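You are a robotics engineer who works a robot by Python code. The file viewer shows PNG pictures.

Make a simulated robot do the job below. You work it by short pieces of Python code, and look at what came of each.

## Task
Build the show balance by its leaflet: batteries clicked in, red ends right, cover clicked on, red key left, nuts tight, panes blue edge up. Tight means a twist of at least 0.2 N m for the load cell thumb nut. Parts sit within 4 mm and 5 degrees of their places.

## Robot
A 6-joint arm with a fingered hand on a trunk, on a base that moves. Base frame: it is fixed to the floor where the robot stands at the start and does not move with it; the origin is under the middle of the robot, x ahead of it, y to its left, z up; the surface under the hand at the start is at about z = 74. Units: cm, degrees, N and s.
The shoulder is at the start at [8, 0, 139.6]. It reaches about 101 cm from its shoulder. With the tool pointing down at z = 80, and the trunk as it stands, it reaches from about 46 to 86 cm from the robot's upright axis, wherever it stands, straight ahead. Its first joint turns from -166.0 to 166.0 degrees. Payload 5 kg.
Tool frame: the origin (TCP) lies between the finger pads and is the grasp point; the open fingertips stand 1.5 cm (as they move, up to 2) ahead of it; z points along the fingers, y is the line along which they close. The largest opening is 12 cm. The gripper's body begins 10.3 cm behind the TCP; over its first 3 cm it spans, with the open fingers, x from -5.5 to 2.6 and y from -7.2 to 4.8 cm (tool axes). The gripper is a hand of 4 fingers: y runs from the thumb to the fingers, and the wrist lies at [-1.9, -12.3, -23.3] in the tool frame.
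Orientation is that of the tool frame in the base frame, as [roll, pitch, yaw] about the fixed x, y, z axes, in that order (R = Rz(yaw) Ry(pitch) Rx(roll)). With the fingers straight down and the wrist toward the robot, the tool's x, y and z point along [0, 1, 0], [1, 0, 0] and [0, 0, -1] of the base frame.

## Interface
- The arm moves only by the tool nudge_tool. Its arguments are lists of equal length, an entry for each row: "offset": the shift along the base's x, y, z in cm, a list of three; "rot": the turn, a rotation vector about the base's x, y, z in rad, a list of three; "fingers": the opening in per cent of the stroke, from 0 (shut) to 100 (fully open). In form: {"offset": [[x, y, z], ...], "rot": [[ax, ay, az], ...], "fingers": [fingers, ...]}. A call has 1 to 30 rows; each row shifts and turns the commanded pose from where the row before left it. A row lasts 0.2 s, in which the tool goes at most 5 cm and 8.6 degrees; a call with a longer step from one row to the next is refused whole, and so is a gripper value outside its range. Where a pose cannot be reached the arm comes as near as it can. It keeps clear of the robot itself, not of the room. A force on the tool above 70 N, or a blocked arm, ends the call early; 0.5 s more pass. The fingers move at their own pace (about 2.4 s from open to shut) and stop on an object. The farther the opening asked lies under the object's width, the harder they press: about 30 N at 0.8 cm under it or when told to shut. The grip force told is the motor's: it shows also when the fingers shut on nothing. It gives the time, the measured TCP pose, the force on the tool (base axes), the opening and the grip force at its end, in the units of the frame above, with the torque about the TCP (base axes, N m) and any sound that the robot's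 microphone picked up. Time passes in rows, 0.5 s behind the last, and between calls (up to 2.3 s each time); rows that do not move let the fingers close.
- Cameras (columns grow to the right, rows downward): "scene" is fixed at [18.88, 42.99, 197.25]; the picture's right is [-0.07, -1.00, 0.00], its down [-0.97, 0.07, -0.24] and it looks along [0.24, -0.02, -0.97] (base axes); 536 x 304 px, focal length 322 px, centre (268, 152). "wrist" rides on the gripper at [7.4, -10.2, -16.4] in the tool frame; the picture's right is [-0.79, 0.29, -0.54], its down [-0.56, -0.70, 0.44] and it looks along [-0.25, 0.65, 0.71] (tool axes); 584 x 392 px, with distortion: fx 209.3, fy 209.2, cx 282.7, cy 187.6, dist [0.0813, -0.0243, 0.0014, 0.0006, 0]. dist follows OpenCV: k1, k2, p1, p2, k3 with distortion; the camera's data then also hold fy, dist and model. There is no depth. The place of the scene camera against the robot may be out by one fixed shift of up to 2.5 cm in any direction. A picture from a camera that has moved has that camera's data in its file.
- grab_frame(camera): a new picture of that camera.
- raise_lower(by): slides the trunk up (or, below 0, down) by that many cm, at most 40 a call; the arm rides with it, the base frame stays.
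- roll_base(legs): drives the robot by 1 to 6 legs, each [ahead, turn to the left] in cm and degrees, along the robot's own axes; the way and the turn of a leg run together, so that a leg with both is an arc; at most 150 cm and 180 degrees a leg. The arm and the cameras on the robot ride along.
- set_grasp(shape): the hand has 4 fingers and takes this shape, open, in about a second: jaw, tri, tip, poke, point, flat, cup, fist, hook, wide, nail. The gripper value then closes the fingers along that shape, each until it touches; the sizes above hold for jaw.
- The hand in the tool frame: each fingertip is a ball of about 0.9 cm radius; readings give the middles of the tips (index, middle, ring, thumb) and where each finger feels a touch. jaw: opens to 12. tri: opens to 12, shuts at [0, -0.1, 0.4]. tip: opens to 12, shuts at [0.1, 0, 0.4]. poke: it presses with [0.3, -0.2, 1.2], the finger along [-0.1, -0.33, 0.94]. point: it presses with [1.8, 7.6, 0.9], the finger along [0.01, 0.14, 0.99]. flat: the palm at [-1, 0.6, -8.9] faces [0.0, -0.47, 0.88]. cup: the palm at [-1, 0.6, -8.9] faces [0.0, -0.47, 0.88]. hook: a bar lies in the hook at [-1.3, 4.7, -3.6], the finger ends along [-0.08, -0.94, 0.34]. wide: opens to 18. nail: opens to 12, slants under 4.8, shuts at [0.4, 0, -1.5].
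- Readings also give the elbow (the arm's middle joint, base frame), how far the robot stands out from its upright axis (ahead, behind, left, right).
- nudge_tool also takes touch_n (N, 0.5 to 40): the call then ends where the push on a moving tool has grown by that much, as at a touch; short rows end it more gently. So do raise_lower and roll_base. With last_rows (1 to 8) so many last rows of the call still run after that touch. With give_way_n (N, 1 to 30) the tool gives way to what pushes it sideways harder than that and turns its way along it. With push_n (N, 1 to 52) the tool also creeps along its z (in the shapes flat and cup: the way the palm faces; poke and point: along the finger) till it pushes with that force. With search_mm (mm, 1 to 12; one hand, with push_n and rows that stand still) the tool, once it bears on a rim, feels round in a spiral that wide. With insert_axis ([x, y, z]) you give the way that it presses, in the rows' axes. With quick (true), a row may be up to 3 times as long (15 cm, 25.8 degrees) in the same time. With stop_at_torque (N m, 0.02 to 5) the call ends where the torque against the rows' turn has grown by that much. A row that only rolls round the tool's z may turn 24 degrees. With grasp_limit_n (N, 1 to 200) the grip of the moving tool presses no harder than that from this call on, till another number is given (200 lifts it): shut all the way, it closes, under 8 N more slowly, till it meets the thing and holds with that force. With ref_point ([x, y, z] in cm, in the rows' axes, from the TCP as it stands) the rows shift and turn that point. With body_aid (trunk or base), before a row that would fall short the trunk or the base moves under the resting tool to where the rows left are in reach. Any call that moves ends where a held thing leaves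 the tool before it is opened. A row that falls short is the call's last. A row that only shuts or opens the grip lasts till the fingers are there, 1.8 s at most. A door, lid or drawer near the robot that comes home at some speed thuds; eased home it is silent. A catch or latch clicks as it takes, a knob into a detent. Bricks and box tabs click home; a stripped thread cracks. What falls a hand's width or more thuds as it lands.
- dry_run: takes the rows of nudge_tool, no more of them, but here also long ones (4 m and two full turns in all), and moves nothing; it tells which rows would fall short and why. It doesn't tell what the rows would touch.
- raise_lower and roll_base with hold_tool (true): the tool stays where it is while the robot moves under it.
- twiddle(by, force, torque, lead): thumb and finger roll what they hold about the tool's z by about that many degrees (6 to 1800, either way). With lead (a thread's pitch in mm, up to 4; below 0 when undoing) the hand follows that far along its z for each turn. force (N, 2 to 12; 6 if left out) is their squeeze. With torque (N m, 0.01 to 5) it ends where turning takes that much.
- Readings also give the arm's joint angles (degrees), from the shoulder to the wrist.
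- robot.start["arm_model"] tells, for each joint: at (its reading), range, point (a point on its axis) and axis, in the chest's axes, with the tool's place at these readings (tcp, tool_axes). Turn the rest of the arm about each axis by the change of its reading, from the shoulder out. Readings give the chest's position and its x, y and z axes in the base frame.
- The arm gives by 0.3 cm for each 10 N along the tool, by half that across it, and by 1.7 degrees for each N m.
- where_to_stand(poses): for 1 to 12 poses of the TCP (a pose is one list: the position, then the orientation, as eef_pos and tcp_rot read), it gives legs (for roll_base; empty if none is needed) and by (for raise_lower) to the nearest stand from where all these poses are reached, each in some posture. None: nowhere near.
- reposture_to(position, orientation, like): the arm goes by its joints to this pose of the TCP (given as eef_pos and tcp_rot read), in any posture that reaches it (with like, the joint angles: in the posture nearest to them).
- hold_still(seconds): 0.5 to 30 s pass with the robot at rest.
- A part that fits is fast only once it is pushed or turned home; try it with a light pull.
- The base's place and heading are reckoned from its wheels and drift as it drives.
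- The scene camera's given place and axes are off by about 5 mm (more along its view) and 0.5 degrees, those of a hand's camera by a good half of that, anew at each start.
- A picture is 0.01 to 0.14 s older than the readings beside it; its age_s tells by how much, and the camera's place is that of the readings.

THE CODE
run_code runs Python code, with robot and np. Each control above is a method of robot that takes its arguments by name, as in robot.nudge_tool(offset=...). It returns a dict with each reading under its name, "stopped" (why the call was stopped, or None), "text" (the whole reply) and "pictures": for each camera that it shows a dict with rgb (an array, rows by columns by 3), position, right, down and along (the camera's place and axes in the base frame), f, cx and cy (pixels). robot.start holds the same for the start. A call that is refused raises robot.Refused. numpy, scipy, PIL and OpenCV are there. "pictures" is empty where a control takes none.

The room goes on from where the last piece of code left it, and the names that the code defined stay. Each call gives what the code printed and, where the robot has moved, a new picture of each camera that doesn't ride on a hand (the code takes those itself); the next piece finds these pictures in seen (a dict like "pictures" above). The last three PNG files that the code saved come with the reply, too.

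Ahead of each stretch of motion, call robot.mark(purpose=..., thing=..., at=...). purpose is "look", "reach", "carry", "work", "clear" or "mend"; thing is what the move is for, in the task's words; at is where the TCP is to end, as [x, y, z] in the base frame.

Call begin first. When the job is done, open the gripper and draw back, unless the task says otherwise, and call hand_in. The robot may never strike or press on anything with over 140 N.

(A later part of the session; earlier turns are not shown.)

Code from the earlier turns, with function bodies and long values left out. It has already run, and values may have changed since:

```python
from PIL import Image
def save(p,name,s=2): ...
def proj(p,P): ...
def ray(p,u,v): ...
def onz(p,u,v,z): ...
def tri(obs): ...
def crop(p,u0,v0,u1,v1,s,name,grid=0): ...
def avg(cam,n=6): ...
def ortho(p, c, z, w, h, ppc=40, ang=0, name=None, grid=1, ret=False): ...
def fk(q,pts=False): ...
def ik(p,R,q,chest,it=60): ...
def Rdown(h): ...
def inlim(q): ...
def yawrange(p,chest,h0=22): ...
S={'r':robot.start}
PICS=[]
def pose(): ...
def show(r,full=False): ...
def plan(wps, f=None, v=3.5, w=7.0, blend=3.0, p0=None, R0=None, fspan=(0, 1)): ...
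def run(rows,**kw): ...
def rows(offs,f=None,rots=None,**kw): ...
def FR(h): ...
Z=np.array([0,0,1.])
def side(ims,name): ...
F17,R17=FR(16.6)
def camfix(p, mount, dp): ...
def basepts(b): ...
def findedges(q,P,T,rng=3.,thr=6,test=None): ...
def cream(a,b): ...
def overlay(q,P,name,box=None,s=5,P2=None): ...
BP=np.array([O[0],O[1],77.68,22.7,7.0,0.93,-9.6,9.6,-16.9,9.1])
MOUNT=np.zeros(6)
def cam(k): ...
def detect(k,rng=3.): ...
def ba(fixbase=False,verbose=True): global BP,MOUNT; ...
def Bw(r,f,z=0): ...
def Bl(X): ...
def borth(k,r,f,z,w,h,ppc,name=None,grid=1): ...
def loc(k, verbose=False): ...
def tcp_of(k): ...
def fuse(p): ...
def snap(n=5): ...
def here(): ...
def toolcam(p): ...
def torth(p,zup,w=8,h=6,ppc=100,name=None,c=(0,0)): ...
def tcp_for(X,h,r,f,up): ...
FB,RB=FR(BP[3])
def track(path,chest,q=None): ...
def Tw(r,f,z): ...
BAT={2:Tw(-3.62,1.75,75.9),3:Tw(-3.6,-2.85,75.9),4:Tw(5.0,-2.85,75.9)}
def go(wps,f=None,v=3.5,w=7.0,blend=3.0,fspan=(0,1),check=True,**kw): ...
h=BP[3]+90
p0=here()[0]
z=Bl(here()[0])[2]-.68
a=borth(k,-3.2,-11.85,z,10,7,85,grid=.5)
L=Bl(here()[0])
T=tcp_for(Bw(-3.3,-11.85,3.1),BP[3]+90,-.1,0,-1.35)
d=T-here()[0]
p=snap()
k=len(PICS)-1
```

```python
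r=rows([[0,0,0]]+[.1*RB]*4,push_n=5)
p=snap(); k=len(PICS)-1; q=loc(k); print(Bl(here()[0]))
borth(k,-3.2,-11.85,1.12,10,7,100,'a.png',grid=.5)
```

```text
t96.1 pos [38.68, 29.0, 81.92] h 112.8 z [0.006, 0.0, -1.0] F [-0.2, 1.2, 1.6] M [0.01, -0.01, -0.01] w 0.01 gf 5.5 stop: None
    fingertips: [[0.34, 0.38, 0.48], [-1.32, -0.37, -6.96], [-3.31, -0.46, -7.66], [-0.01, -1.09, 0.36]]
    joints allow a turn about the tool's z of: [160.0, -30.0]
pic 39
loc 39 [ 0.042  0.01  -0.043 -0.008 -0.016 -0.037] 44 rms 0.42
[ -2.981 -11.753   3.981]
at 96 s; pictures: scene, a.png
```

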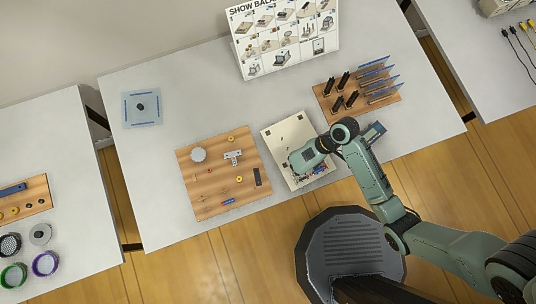

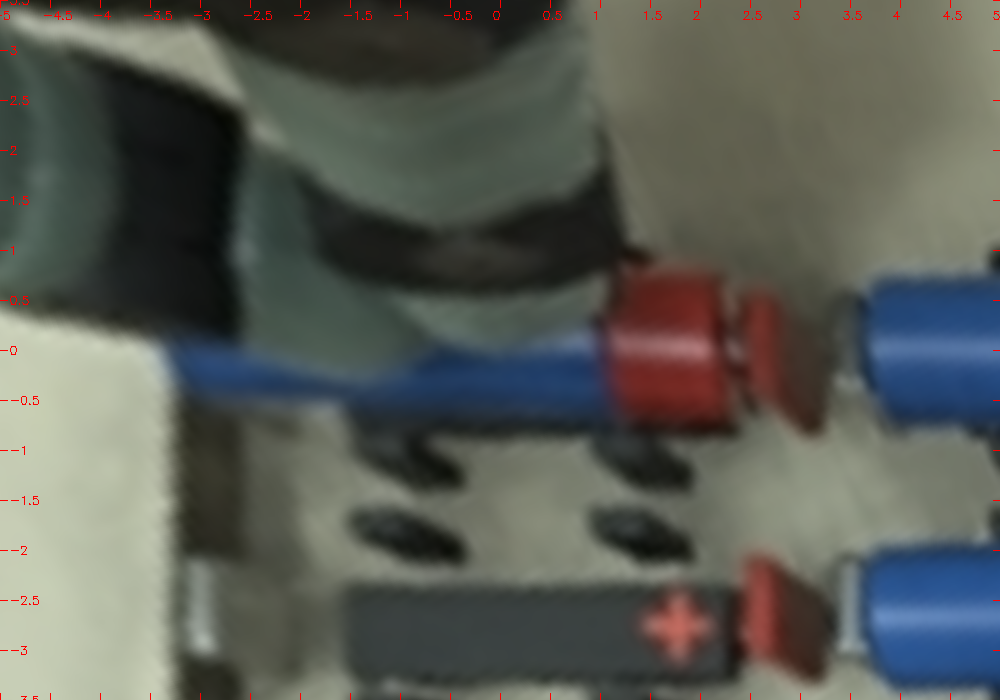

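```python
robot.mark(purpose='mend',thing='battery',at=Bw(-5.3,-11.7,3.4).tolist())
go([(Bw(-3.6,-11.72,4.8),None),(Bw(-6.1,-11.68,4.7),None),(Bw(-6.1,-11.68,4.4),None)],v=1.2,blend=.4)
r=rows([.13*RB-.13*Z]*8,touch_n=10)
p=snap(); k=len(PICS)-1; q=loc(k); print(Bl(here()[0]))
borth(k,-3.2,-11.85,1.12,10,7,100,'a.png',grid=.5)
```

```text
t97.6 pos [37.52, 31.75, 82.18] h 112.7 z [0.005, -0.003, -1.0] F [0.4, 0.2, 0.5] M [-0.04, 0.06, -0.01] w 0.01 gf 5.9 stop: None
    fingertips: [[0.34, 0.38, 0.48], [-1.32, -0.37, -6.96], [-3.31, -0.46, -7.66], [-0.01, -1.09, 0.36]]
    joints allow a turn about the tool's z of: [160.0, -30.0]
t99.3 pos [37.74, 31.6, 82.19] h 112.7 z [0.006, -0.001, -1.0] F [0.7, -0.4, 2.6] M [-0.03, -0.02, 0.01] w 0.01 gf 5.9 stop: stopped in row 6: the force on the tool changed by as much as was asked; the commanded pose now lies on the row's line, as far along as the tool got
    fingertips: [[0.3, 0.38, 0.53], [-1.32, -0.37, -6.96], [-3.31, -0.46, -7.66], [0.03, -0.84, 0.3]]
    joints allow a turn about the tool's z of: [160.0, -30.0]
    stopped in row 6: the force on the tool changed by as much as was asked; the commanded pose now lies on the row's line, as far along as the tool got
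pic 40
loc 40 [ 0.078 -0.022  0.008  0.019 -0.054  0.009] 39 rms 0.46
[ -5.686 -11.591   4.207]
at 99 s; pictures: scene, a.png
```

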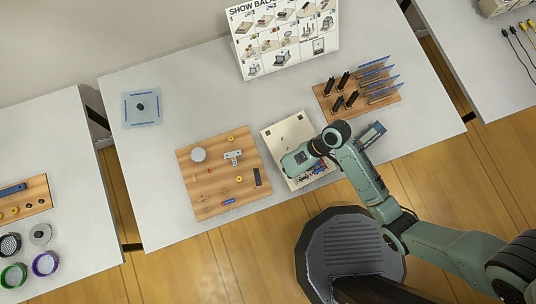

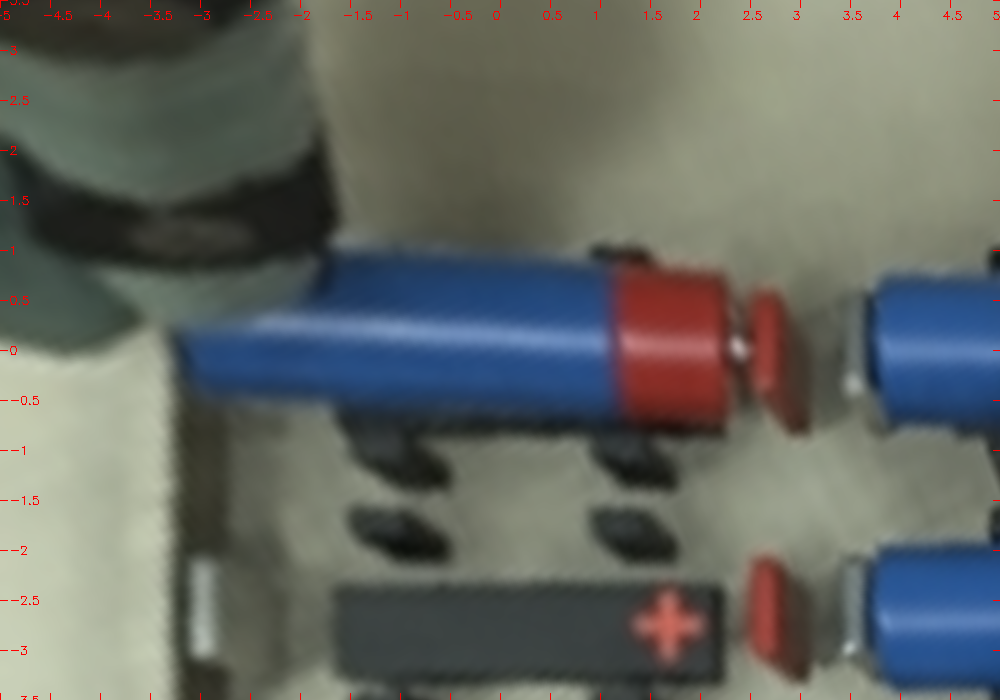

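```python
def cylpts(c,ax,x0,x1,r,extra=(),n=28):
    ax=ax/np.linalg.norm(ax); a=np.cross(ax,Z if abs(ax[2])<.9 else np.array([1.,0,0])); a/=np.linalg.norm(a); b=np.cross(ax,a); t=np.linspace(0,2*np.pi,n,endpoint=False)
    return np.vstack([c+x*ax+r*(np.cos(t)[:,None]*a+np.sin(t)[:,None]*b) for x in (x0,x1)+tuple(extra)])
def boxpts(r0,r1,f0,f1,z0,z1,n=8,W=None):
    W=W or Bw; P=[]
    for t in np.linspace(0,1,n):
        for a in (0,1):
            for b in (0,1):
                P+=[W(r0+(r1-r0)*t,(f0,f1)[a],(z0,z1)[b]),W((r0,r1)[a],f0+(f1-f0)*t,(z0,z1)[b]),W((r0,r1)[a],(f0,f1)[b],z0+(z1-z0)*t)]
    return np.array(P)
pt=np.radians(11.3); ax=RB*np.cos(pt)-Z*np.sin(pt)
P=cylpts(Bw(-3.2,-11.85,1.63),ax,-2.5,2.4,.715,(1.35,))
P2=np.vstack([boxpts(-6.08,-5.83,-12.35,-11.35,0,1.4),boxpts(-.57,-.32,-12.35,-11.35,0,1.4),cylpts(Bw(3.2,-11.85,1.12),RB,-2.5,2.4,.715),boxpts(-6.08,-5.83,-14.95,-13.95,0,1.4)])
side([overlay(cam(k),P,None,b,11,P2) for k,b in ((39,(240,195,300,300)),(40,(230,215,300,320)))],'a.png')
```

```text
at 99 s; pictures: a.png
```

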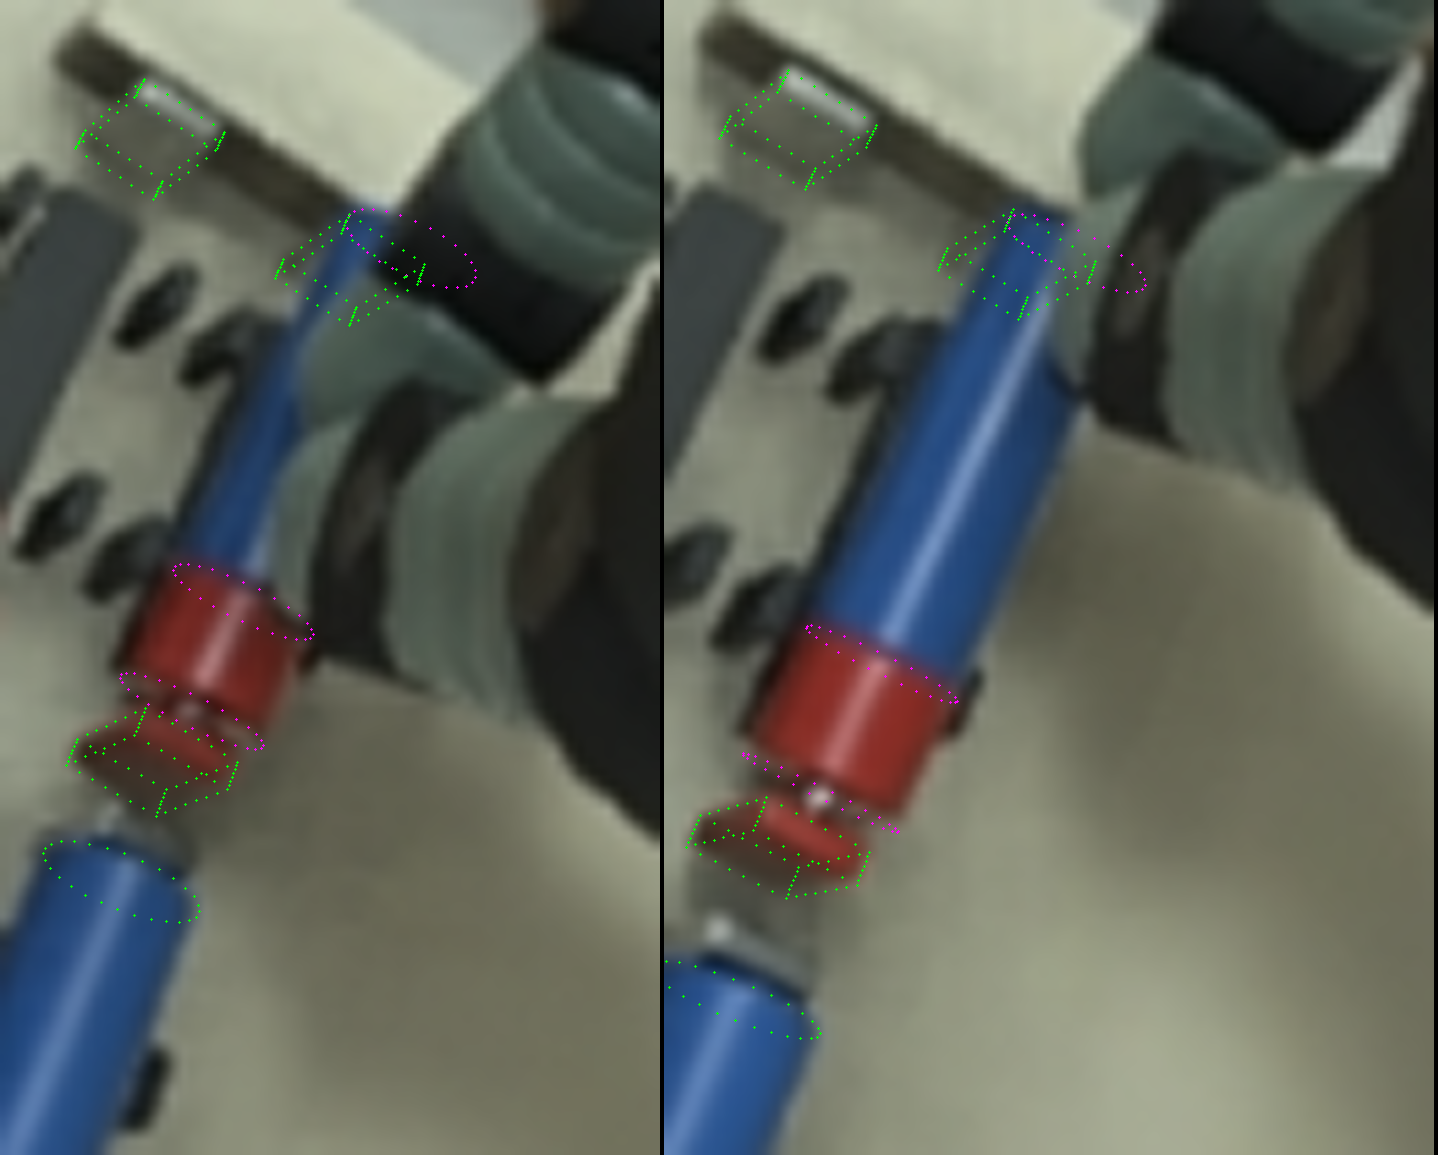

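```python
go([(Bw(-6.0,-11.7,4.7),None),(Bw(-8.2,-11.8,4.5),None),(Bw(-8.2,-11.8,3.05),None)],v=1.2,blend=.4)
r=rows([.12*RB]*10,touch_n=4)
p=snap(); k=len(PICS)-1; q=loc(k); print(Bl(here()[0]))
borth(k,-3.2,-11.85,1.12,10,7,100,'a.png',grid=.5)
```

```text
t101.0 pos [36.52, 33.76, 80.68] h 112.7 z [0.005, -0.002, -1.0] F [-0.4, -0.3, 0.9] M [-0.02, -0.03, 0.02] w 0.01 gf 6.3 stop: None
    fingertips: [[0.3, 0.38, 0.53], [-1.32, -0.37, -6.96], [-3.31, -0.46, -7.66], [0.03, -0.84, 0.3]]
    joints allow a turn about the tool's z of: [160.0, -40.0]
t103.2 pos [36.93, 33.21, 80.79] h 112.7 z [0.006, -0.001, -1.0] F [-1.7, 1.9, 1.7] M [-0.01, 0.03, 0.0] w 0.01 gf 5.9 stop: stopped in row 9: the force on the tool changed by as much as was asked; the commanded pose now lies on the row's line, as far along as the tool got
    fingertips: [[0.28, 0.62, 0.51], [-1.32, -0.37, -6.96], [-3.31, -0.46, -7.66], [0.01, -0.82, 0.31]]
    joints allow a turn about the tool's z of: [160.0, -40.0]
    stopped in row 9: the force on the tool changed by as much as was asked; the commanded pose now lies on the row's line, as far along as the tool got
pic 41
loc 41 [ 0.021 -0.025  0.008  0.028 -0.039 -0.021] 37 rms 0.41
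[ -7.549 -11.799   2.897]
at 103 s; pictures: scene, a.png
```

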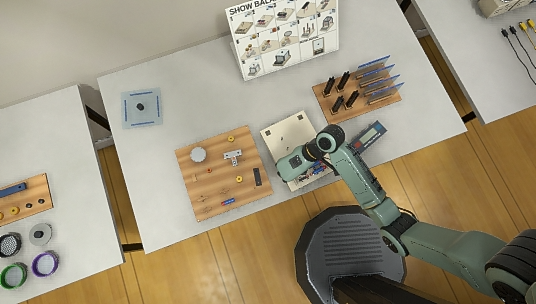

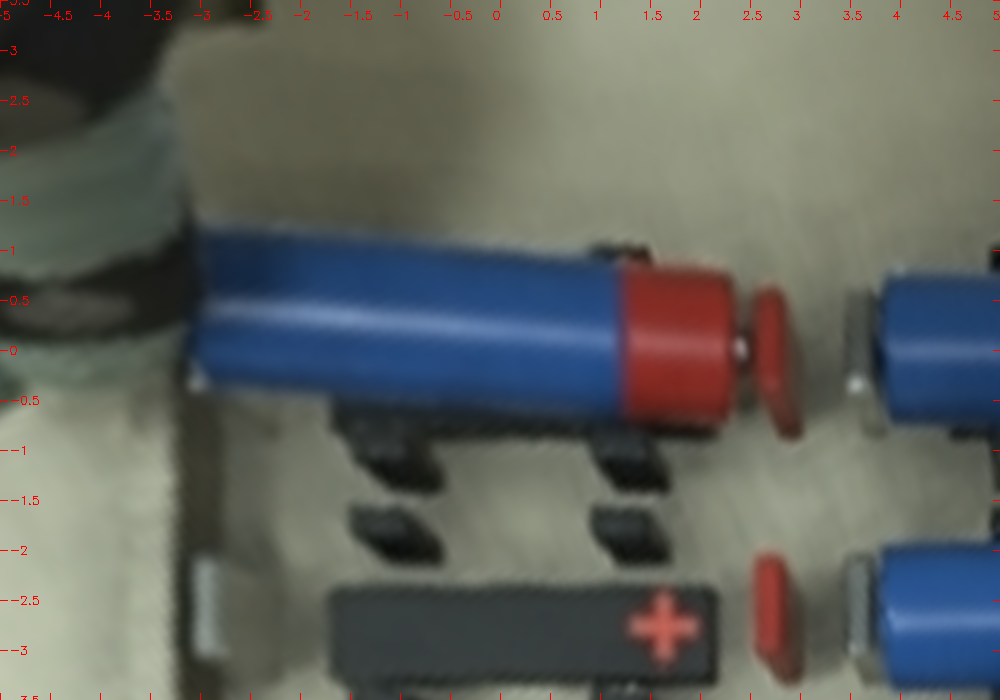

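```python
go([(Bw(-7.8,-11.75,4.6),None),(Bw(-4.9,-11.66,4.65),None),(Bw(-4.9,-11.66,4.35),None)],v=1.2,blend=.4)
r=rows([.04*RB-.2*Z]*12,touch_n=24)
p=snap(); k=len(PICS)-1; q=loc(k); print(Bl(here()[0]))
borth(k,-3.2,-11.85,1.12,10,7,100,'a.png',grid=.5)
```

```text
t105.1 pos [38.03, 30.74, 82.34] h 112.9 z [0.005, 0.002, -1.0] F [-1.3, 1.1, 0.8] M [-0.01, 0.01, 0.03] w 0.01 gf 6.3 stop: None
    fingertips: [[0.28, 0.62, 0.51], [-1.32, -0.37, -6.96], [-3.31, -0.46, -7.66], [-0.1, -0.75, 0.27]]
    joints allow a turn about the tool's z of: [160.0, -30.0]
t108.0 pos [38.12, 30.45, 81.28] h 112.8 z [0.007, -0.003, -1.0] F [-0.6, 0.4, 5.6] M [-0.08, -0.01, 0.0] w 0.01 gf 6.4 stop: stopped in row 12: the force on the tool changed by as much as was asked; the commanded pose now lies on the row's line, as far along as the tool got
    fingertips: [[0.35, 0.54, 0.49], [-1.17, -0.33, -6.78], [-3.31, -0.46, -7.66], [-0.09, -0.95, 0.35]]
    joints allow a turn about the tool's z of: [160.0, -40.0]
    heard: snap
    stopped in row 12: the force on the tool changed by as much as was asked; the commanded pose now lies on the row's line, as far along as the tool got
pic 42
loc 42 [ 0.029  0.021 -0.048 -0.001 -0.017  0.013] 40 rms 0.34
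[ -4.61  -11.675   3.372]
at 108 s; pictures: scene, a.png
```

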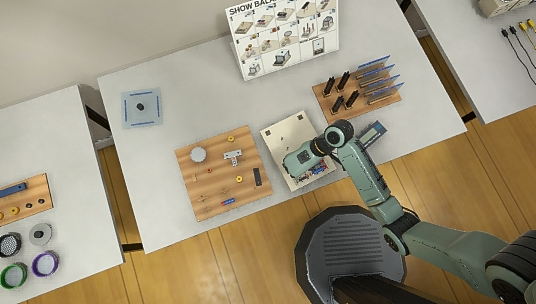

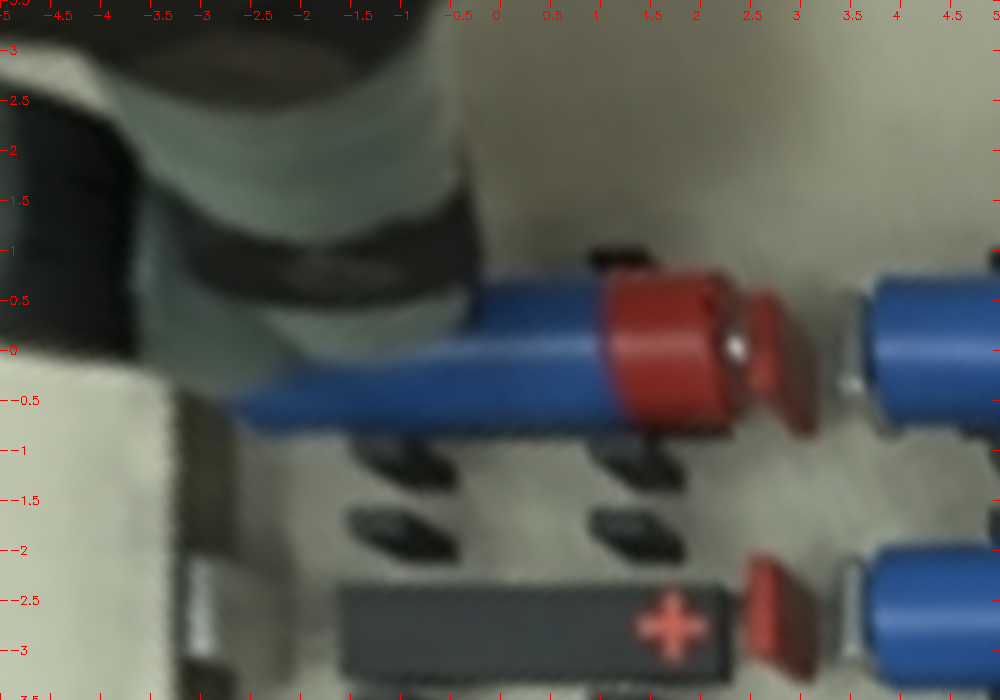

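```python
BAT[4]=Tw(4.9,-2.82,75.95); X=BAT[4]
robot.mark(purpose='reach',thing='battery',at=[X[0],X[1],76.65])
p0=here()[0]
go([(p0+[-.3,1,3.5],None),(X+[1,-4,7.5],Rdown(106.6)),(X+[0,0,3.2],None)],f=52,v=3.0,blend=2.5)
p=snap(); k=len(PICS)-1
ortho(cam(k),X,75.95,12,8,100,16.6,'a.png',.5)
```

```text
t111.2 pos [29.48, 56.42, 79.06] h 106.4 z [-0.001, 0.003, -1.0] F [-0.2, -0.4, 0.4] M [0.02, 0.0, 0.0] w 6.0 gf 0.1 stop: None
    fingertips: [[-0.01, 4.05, 0.47], [-1.19, -0.47, -5.62], [-3.24, -0.96, -6.55], [-0.01, -4.08, 0.41]]
    joints allow a turn about the tool's z of: [150.0, -50.0]
pic 43
at 111 s; pictures: scene, a.png
```

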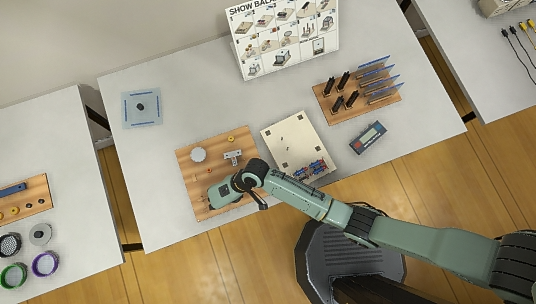

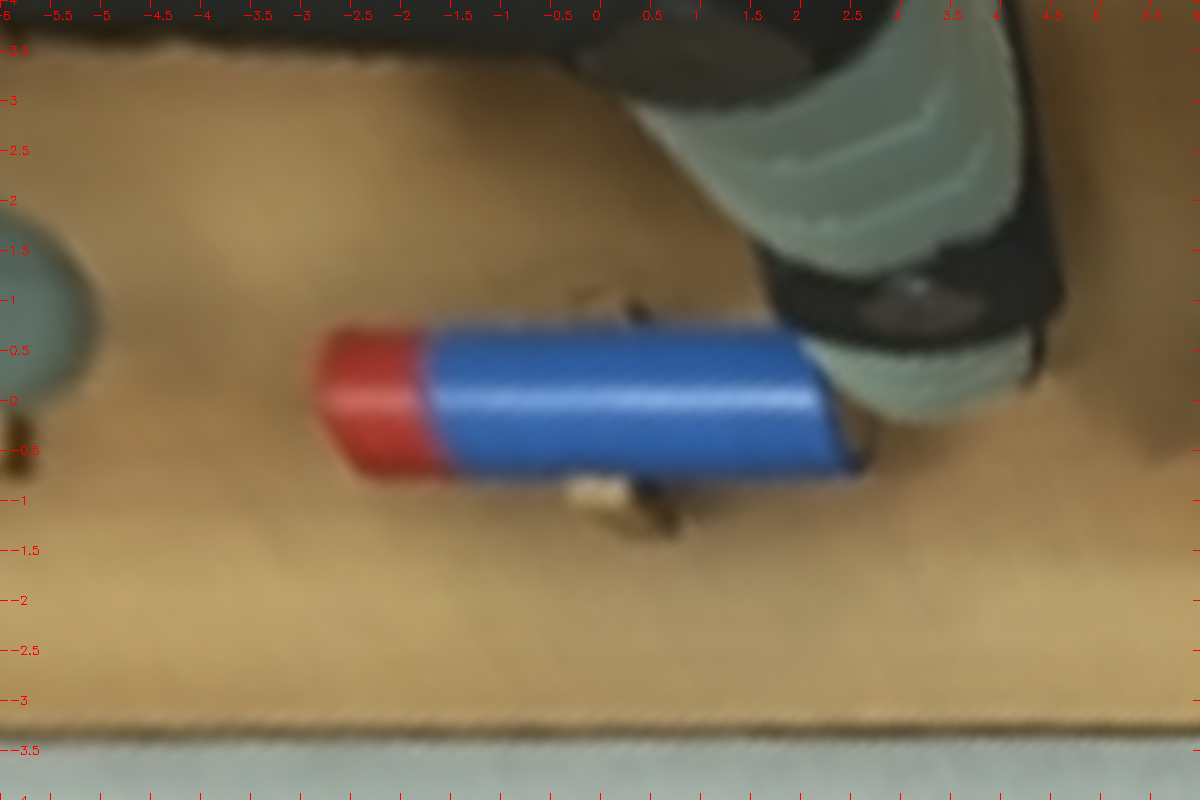

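```python
X=BAT[4]-.03*F17-.07*R17
go([((X[0],X[1],76.78),Rdown(106.6))],v=1.0)
r=rows([[0,0,0]]*3,f=0,grasp_limit_n=6)
robot.mark(purpose='carry',thing='battery',at=Bw(-3.2,-14.45,3).tolist())
pg=snap(); zg=here()[0][2]
if r['grip_width']>4: show(robot.raise_lower(by=10.0))
p=snap(); side([torth(pg,75.95-zg,9,9,90),torth(p,75.95-zg,9,9,90)],'a.png'); print(75.95-zg)
```

```text
t112.6 pos [29.82, 56.56, 76.72] h 107.0 z [-0.001, 0.002, -1.0] F [0.3, -0.7, -0.1] M [-0.02, 0.0, 0.0] w 6.0 gf 0.0 stop: None
    fingertips: [[-0.01, 4.05, 0.47], [-1.19, -0.47, -5.62], [-3.24, -0.96, -6.55], [-0.01, -4.08, 0.41]]
    joints allow a turn about the tool's z of: [140.0, -40.0]
t114.5 pos [29.8, 56.54, 76.67] h 107.0 z [-0.001, 0.002, -1.0] F [0.0, 0.6, 0.2] M [0.01, 0.03, 0.01] w 4.65 gf 5.9 stop: None
    mean force: [-0.01, 0.02, 0.01]
    fingertips: [[0.02, 3.16, 0.53], [-1.11, -0.42, -6.82], [-3.28, -0.77, -7.62], [-0.04, -3.3, 0.36]]
    touch: [[0.03, 2.65, 0.59], -, -, [0.03, -2.56, 0.37]]
    joints allow a turn about the tool's z of: [140.0, -40.0]
pic 44
t116.2 pos [29.66, 56.5, 86.5] h 107.0 z [-0.001, 0.002, -1.0] F [-0.4, 0.6, 0.6] M [0.01, -0.02, 0.01] w 4.65 gf 6.7 stop: None
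    fingertips: [[0.02, 3.16, 0.53], [-1.13, -0.27, -6.89], [-3.26, -0.5, -7.79], [-0.04, -3.3, 0.36]]
    touch: [[-0.02, 2.56, 0.56], -, -, [0.05, -2.52, 0.46]]
pic 45
-0.6739049221044269
at 116 s; pictures: scene, a.png
```

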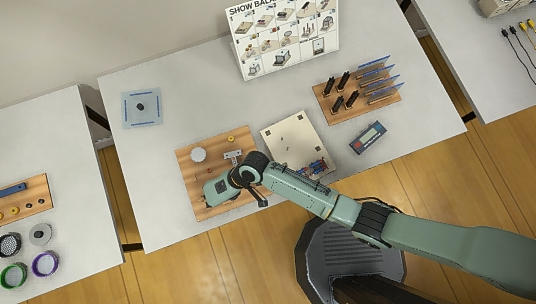

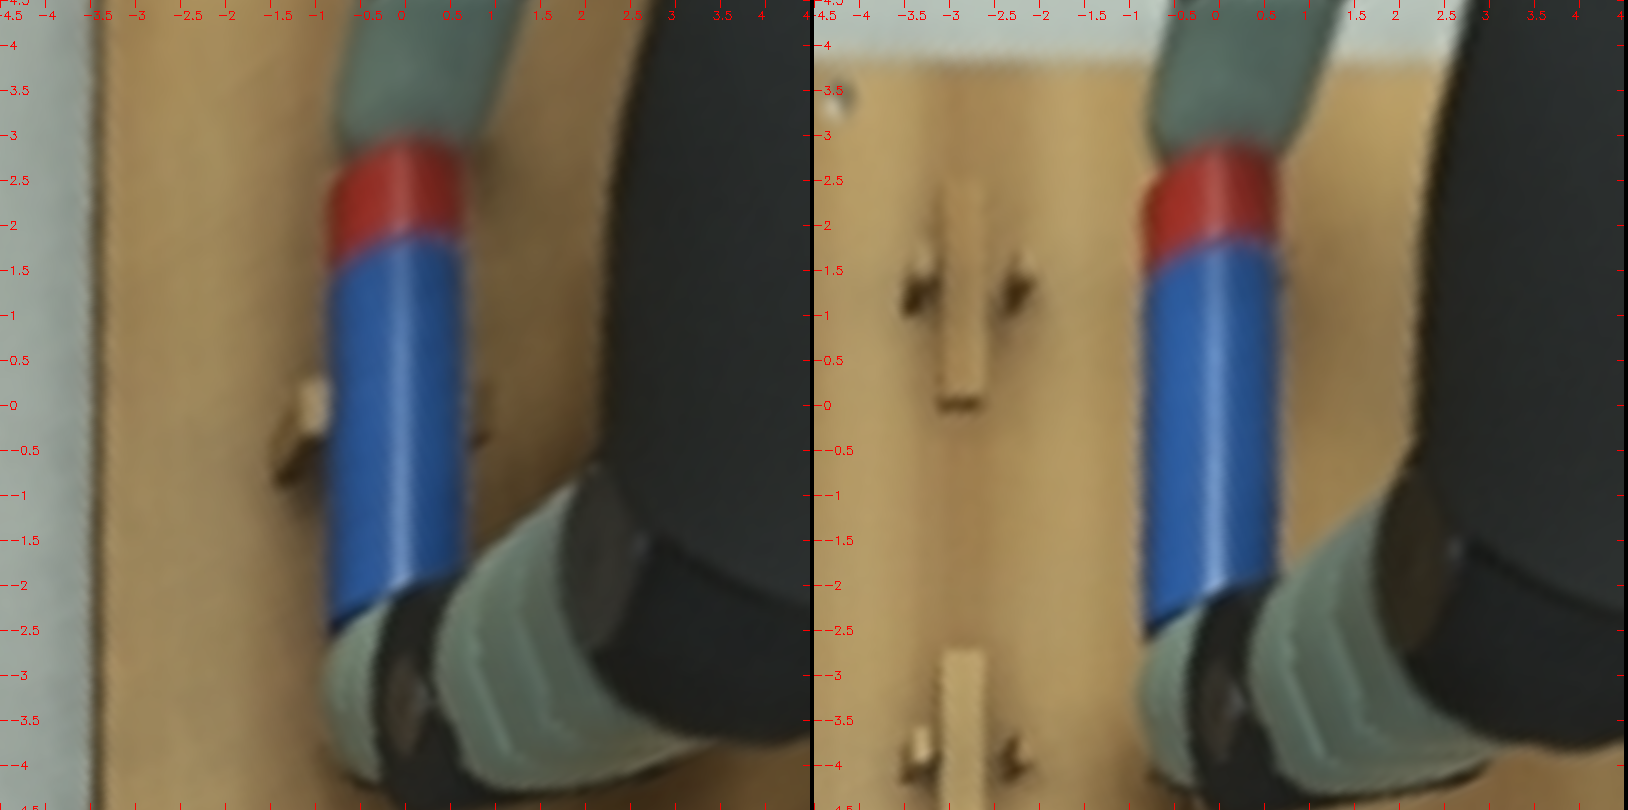

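```python
h=BP[3]-90; T=tcp_for(Bw(-3.17,-14.45,3.3),h,-.1,0.03,-.7)
robot.mark(purpose='carry',thing='battery',at=(T-[0,0,1.0]).tolist())
p0=here()[0]; M=(p0+T)/2; M[2]=86
go([(M,Rdown(25)),(T+[0,1,2.2],Rdown(h+5)),(T,Rdown(h))],v=3,w=7.5,blend=2)
p=snap(); k=len(PICS)-1; q=loc(k); z=Bl(here()[0])[2]-.7; print(z,Bl(here()[0]),S['r']['joint angles'])
side([torth(p,-.7,6,9,90),borth(k,-3.2,-14.45,z,10,9,90,grid=.5)],'a.png'); save(p,'b.png',2)
```

```text
t121.9 pos [36.23, 28.1, 82.11] h -67.1 z [0.004, -0.0, -1.0] F [0.8, 0.0, -0.2] M [0.02, 0.02, 0.02] w 4.75 gf 5.6 stop: None
    fingertips: [[0.02, 3.16, 0.53], [-1.13, -0.27, -6.89], [-3.26, -0.5, -7.79], [-0.01, -3.29, 0.28]]
    touch: [[-0.02, 2.6, 0.39], -, -, [0.03, -2.58, 0.26]]
    joints allow a turn about the tool's z of: [20.0, -260.0]
pic 46
loc 46 [-0.022  0.04  -0.007  0.004  0.002  0.039] 67 rms 0.35
3.4366990421224726 [ -3.245 -14.486   4.137] [-61.0, 9.6, 0.0, 77.3, -30.3, -109.0, 123.8]
at 122 s; pictures: scene, a.png, b.png
```

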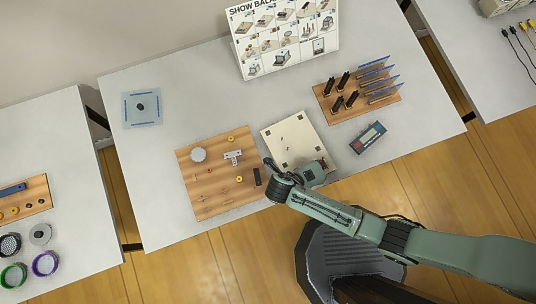

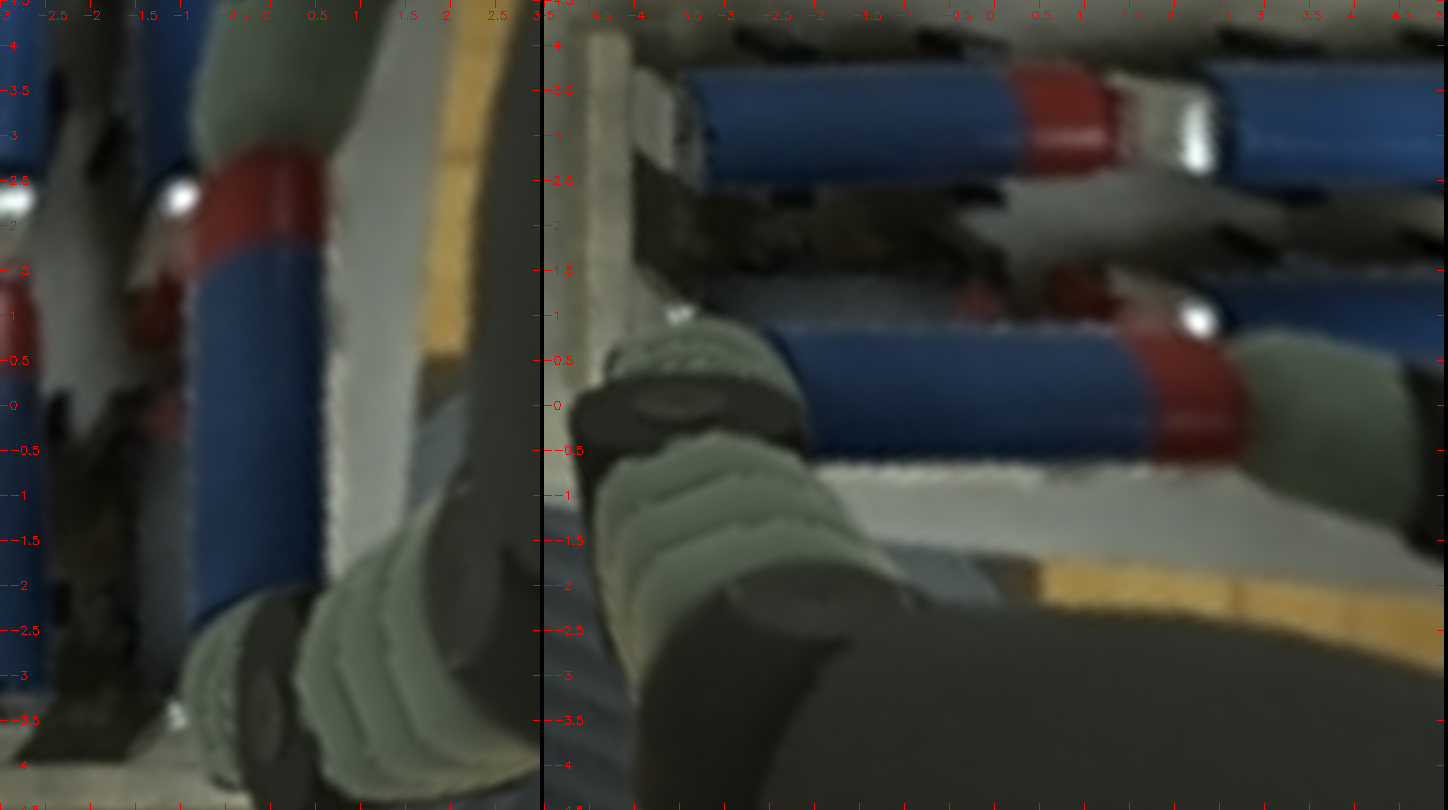

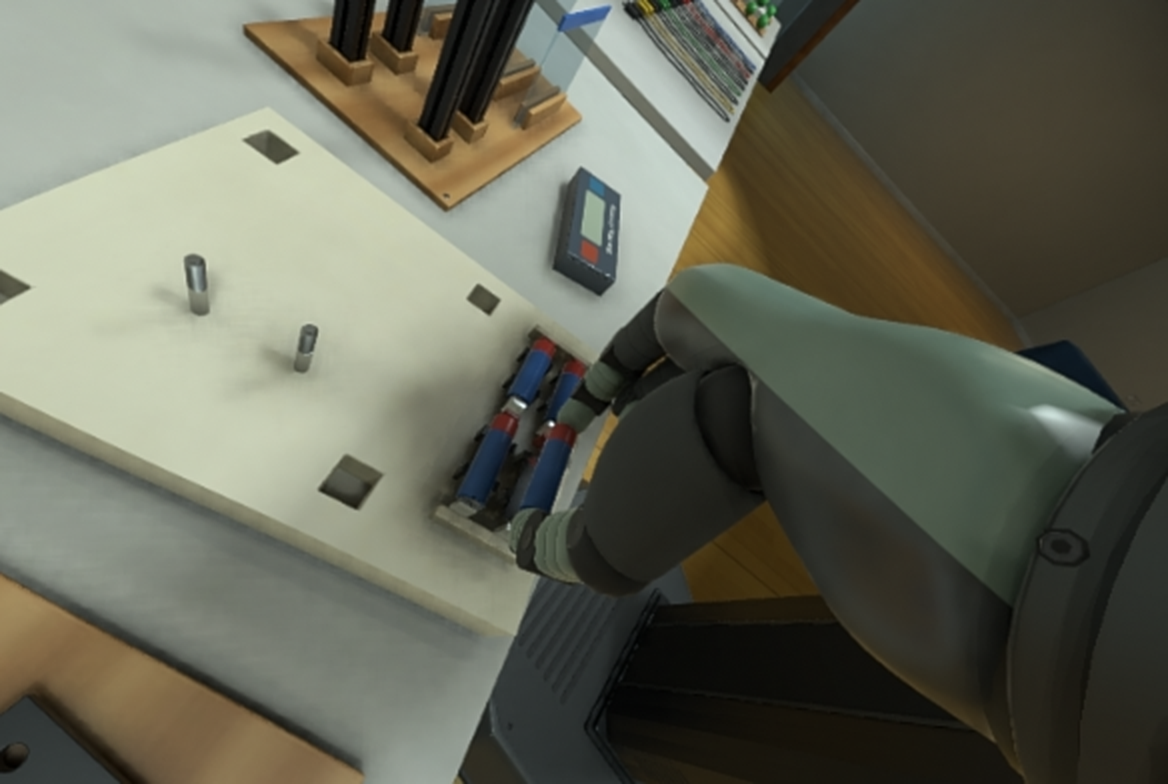

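```python
r=rows([-.1*FB+.05*RB+[0,0,-.35],[0,0,-.35]]+[[0,0,-.2]]*5,touch_n=3)
p=snap(); k=len(PICS)-1; q=loc(k); z=Bl(here()[0])[2]-.7; print(z,Bl(here()[0]))
borth(k,-3.2,-14.45,z,10,7,120,'a.png',grid=.5)
```

```text
t123.6 pos [36.14, 28.09, 80.94] h -67.0 z [0.005, -0.002, -1.0] F [-0.6, 0.1, 0.6] M [0.01, 0.01, 0.02] w 4.75 gf 6.1 stop: stopped in row 6: the force on the tool changed by as much as was asked; the commanded pose now lies on the row's line, as far along as the tool got
    fingertips: [[0.02, 3.16, 0.53], [-1.13, -0.27, -6.89], [-3.26, -0.5, -7.79], [-0.18, -3.24, 0.38]]
    touch: [[0.03, 2.47, 0.38], -, -, [-0.05, -2.53, 0.41]]
    joints allow a turn about the tool's z of: [30.0, -280.0]
    stopped in row 6: the force on the tool changed by as much as was asked; the commanded pose now lies on the row's line, as far along as the tool got
pic 47
loc 47 [ 0.04   0.069  0.017  0.025 -0.032  0.008] 66 rms 0.47
2.35012777559088 [ -3.244 -14.489   3.05 ]
at 124 s; pictures: scene, a.png
```

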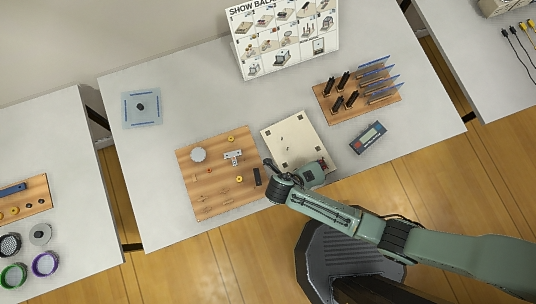

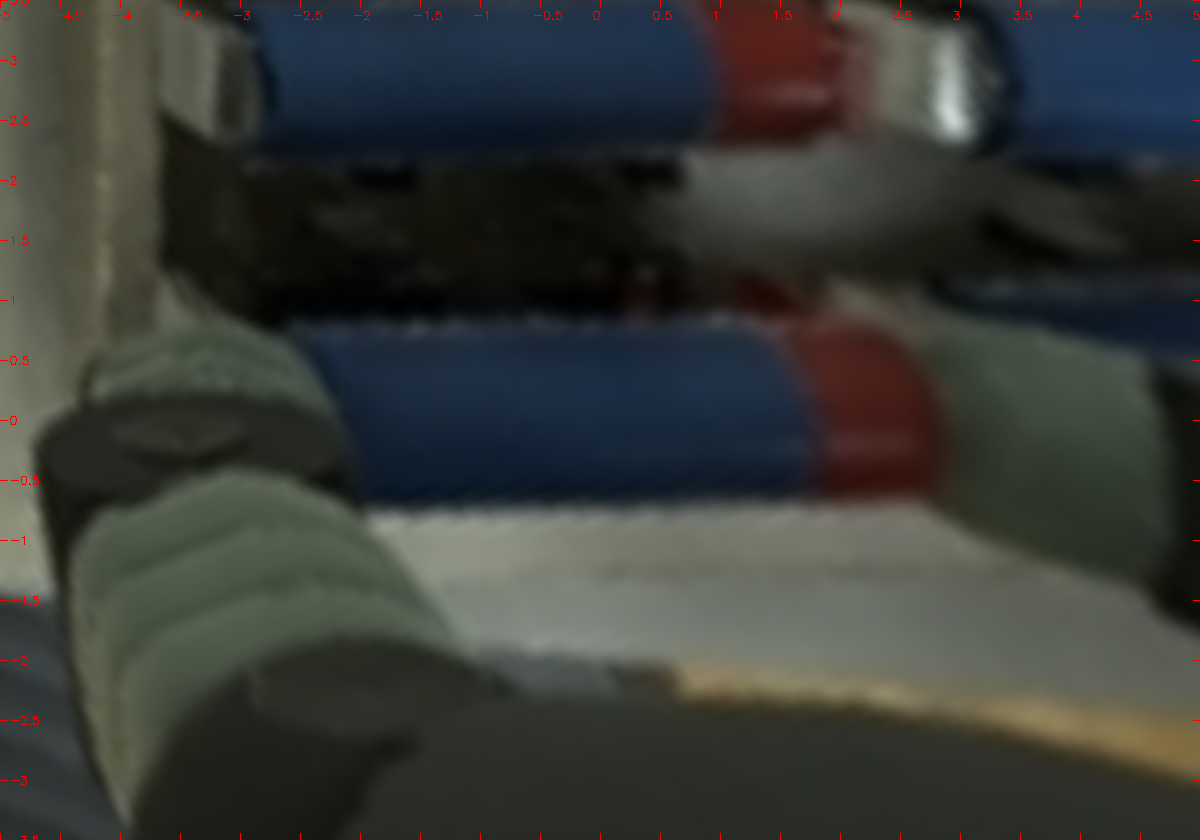

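```python
robot.mark(purpose='clear',thing='battery',at=(here()[0]+[0,0,1.6]).tolist())
r=rows([.08*RB,[0,0,0],[0,0,0],[0,0,.1],[0,0,.2],[0,0,.5],[0,0,.5],[0,0,.3]],f=[0,0]+[48]*6)
p=snap(); k=len(PICS)-1; q=loc(k)
borth(k,-3.2,-14.45,1.8,10,7,120,'a.png',grid=.5)
```

```text
t126.7 pos [36.13, 27.93, 82.59] h -67.1 z [0.004, -0.0, -1.0] F [0.2, 0.5, 0.1] M [0.01, 0.0, 0.04] w 5.82 gf 0.0 stop: None
    fingertips: [[-0.02, 3.78, 0.45], [-1.15, -0.41, -5.66], [-3.22, -0.76, -6.57], [-0.03, -3.88, 0.41]]
    joints allow a turn about the tool's z of: [10.0, -250.0]
pic 48
loc 48 [ 0.016 -0.045  0.054  0.072 -0.013  0.01 ] 68 rms 0.34
at 127 s; pictures: scene, a.png
```

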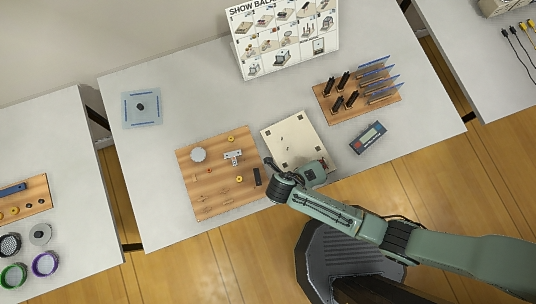

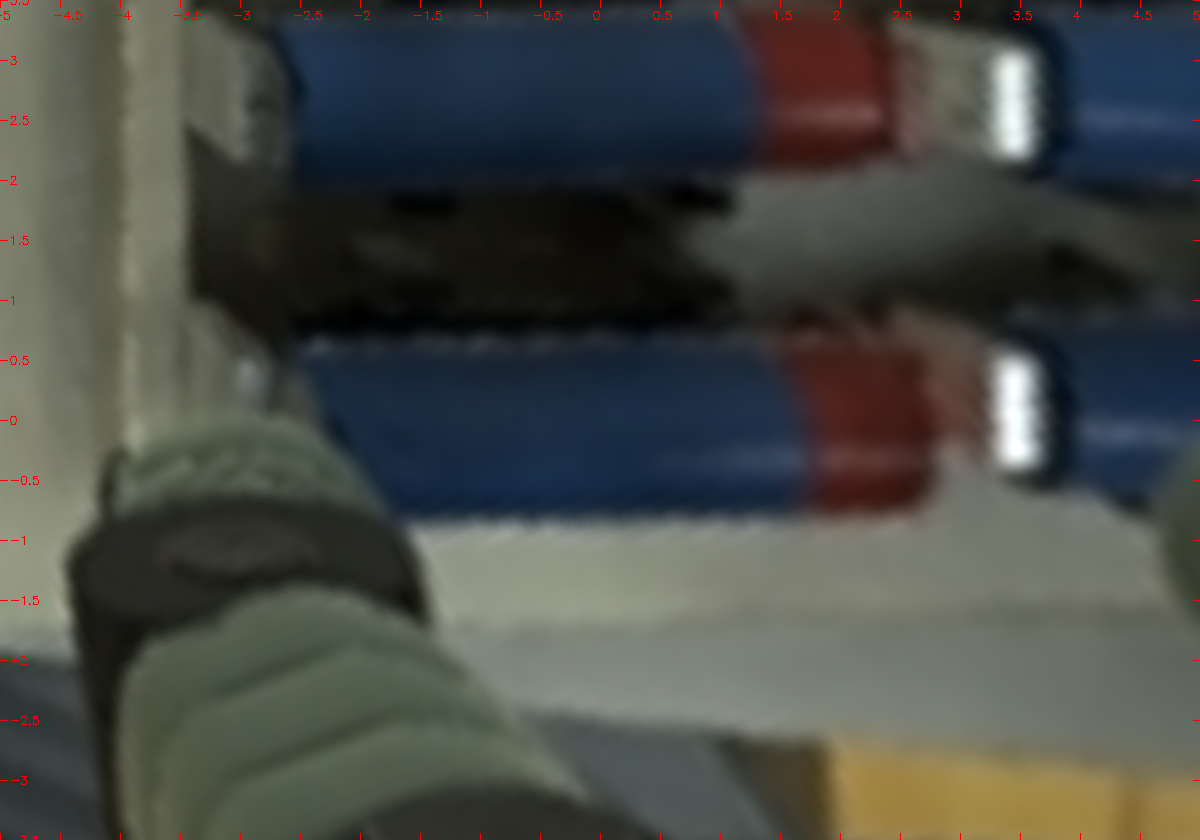

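```python
T=tcp_for(Bw(-3.9,-14.45,3.25),BP[3]-90,-.12,0,-1.35)
robot.mark(purpose='work',thing='battery',at=(T-[0,0,1.3]).tolist())
d=T-here()[0]; print(d)
r=rows([d/5]*5,f=0)
r=rows([[0,0,-.25]]*11,touch_n=22)
p=snap(); k=len(PICS)-1; q=loc(k); print(Bl(here()[0]))
borth(k,-3.2,-14.45,1.12,10,7,100,'a.png',grid=.5)
```

```text
[-0.302  0.705 -0.148]
t128.2 pos [35.8, 28.81, 82.46] h -67.0 z [0.004, -0.0, -1.0] F [0.2, -0.9, -0.1] M [0.0, 0.02, 0.01] w 1.27 gf 0.1 stop: None
    fingertips: [[0.29, 1.51, 0.5], [-1.15, -0.41, -5.66], [-3.28, -0.91, -6.47], [-0.05, -1.98, 0.4]]
    joints allow a turn about the tool's z of: [20.0, -260.0]
t130.7 pos [36.22, 29.08, 81.22] h -67.0 z [-0.0, 0.009, -1.0] F [0.9, -0.1, 2.0] M [0.01, 0.0, 0.0] w 0.0 gf 5.8 stop: stopped in row 10: the force on the tool changed by as much as was asked; the commanded pose now lies on the row's line, as far along as the tool got
    fingertips: [[0.3, 0.49, 0.49], [-1.06, -0.33, -6.94], [-3.25, -0.53, -7.68], [-0.09, -0.92, 0.3]]
    joints allow a turn about the tool's z of: [40.0, -280.0]
    heard: snap
    stopped in row 10: the force on the tool changed by as much as was asked; the commanded pose now lies on the row's line, as far along as the tool got
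pic 49
loc 49 [-0.073  0.026  0.013  0.048  0.024 -0.019] 78 rms 0.38
[ -4.103 -14.249   3.309]
at 131 s; pictures: scene, a.png
```

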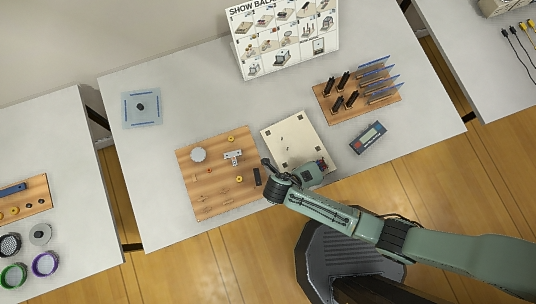

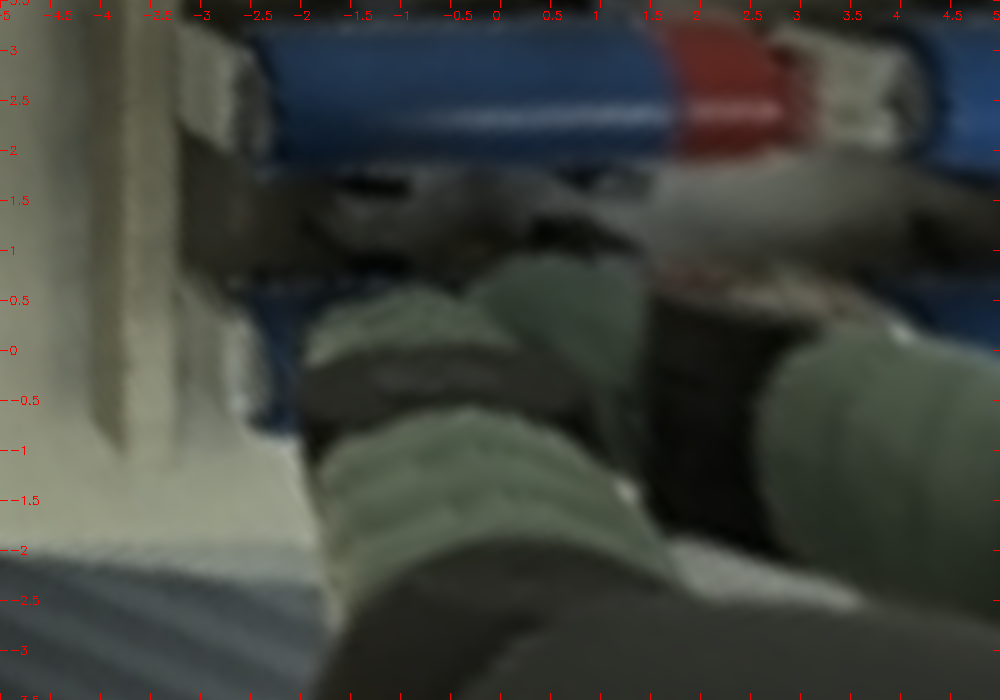

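```python
for k in (27,29,35,37,46,48): detect(k,1.5)
ba(verbose=False); print(BP,MOUNT)
Image.fromarray(np.vstack([np.hstack([ortho(cam(k),(50,-1),77.2,22,13,40,35) for k in ks]) for ks in ((0,7),(46,48))])).save('a.png')
crop(PICS[7],335,300,440,385,12,'b.png',5)
crop(PICS[46],265,75,325,155,14,'c.png',5)
```

```text
[ 50.771  30.808  77.963  23.102   6.998   0.937  -9.506   9.479 -16.964
   9.052] [ 0.031  0.039 -0.304  0.096 -0.24  -0.108]
at 131 s; pictures: a.png, b.png, c.png
```

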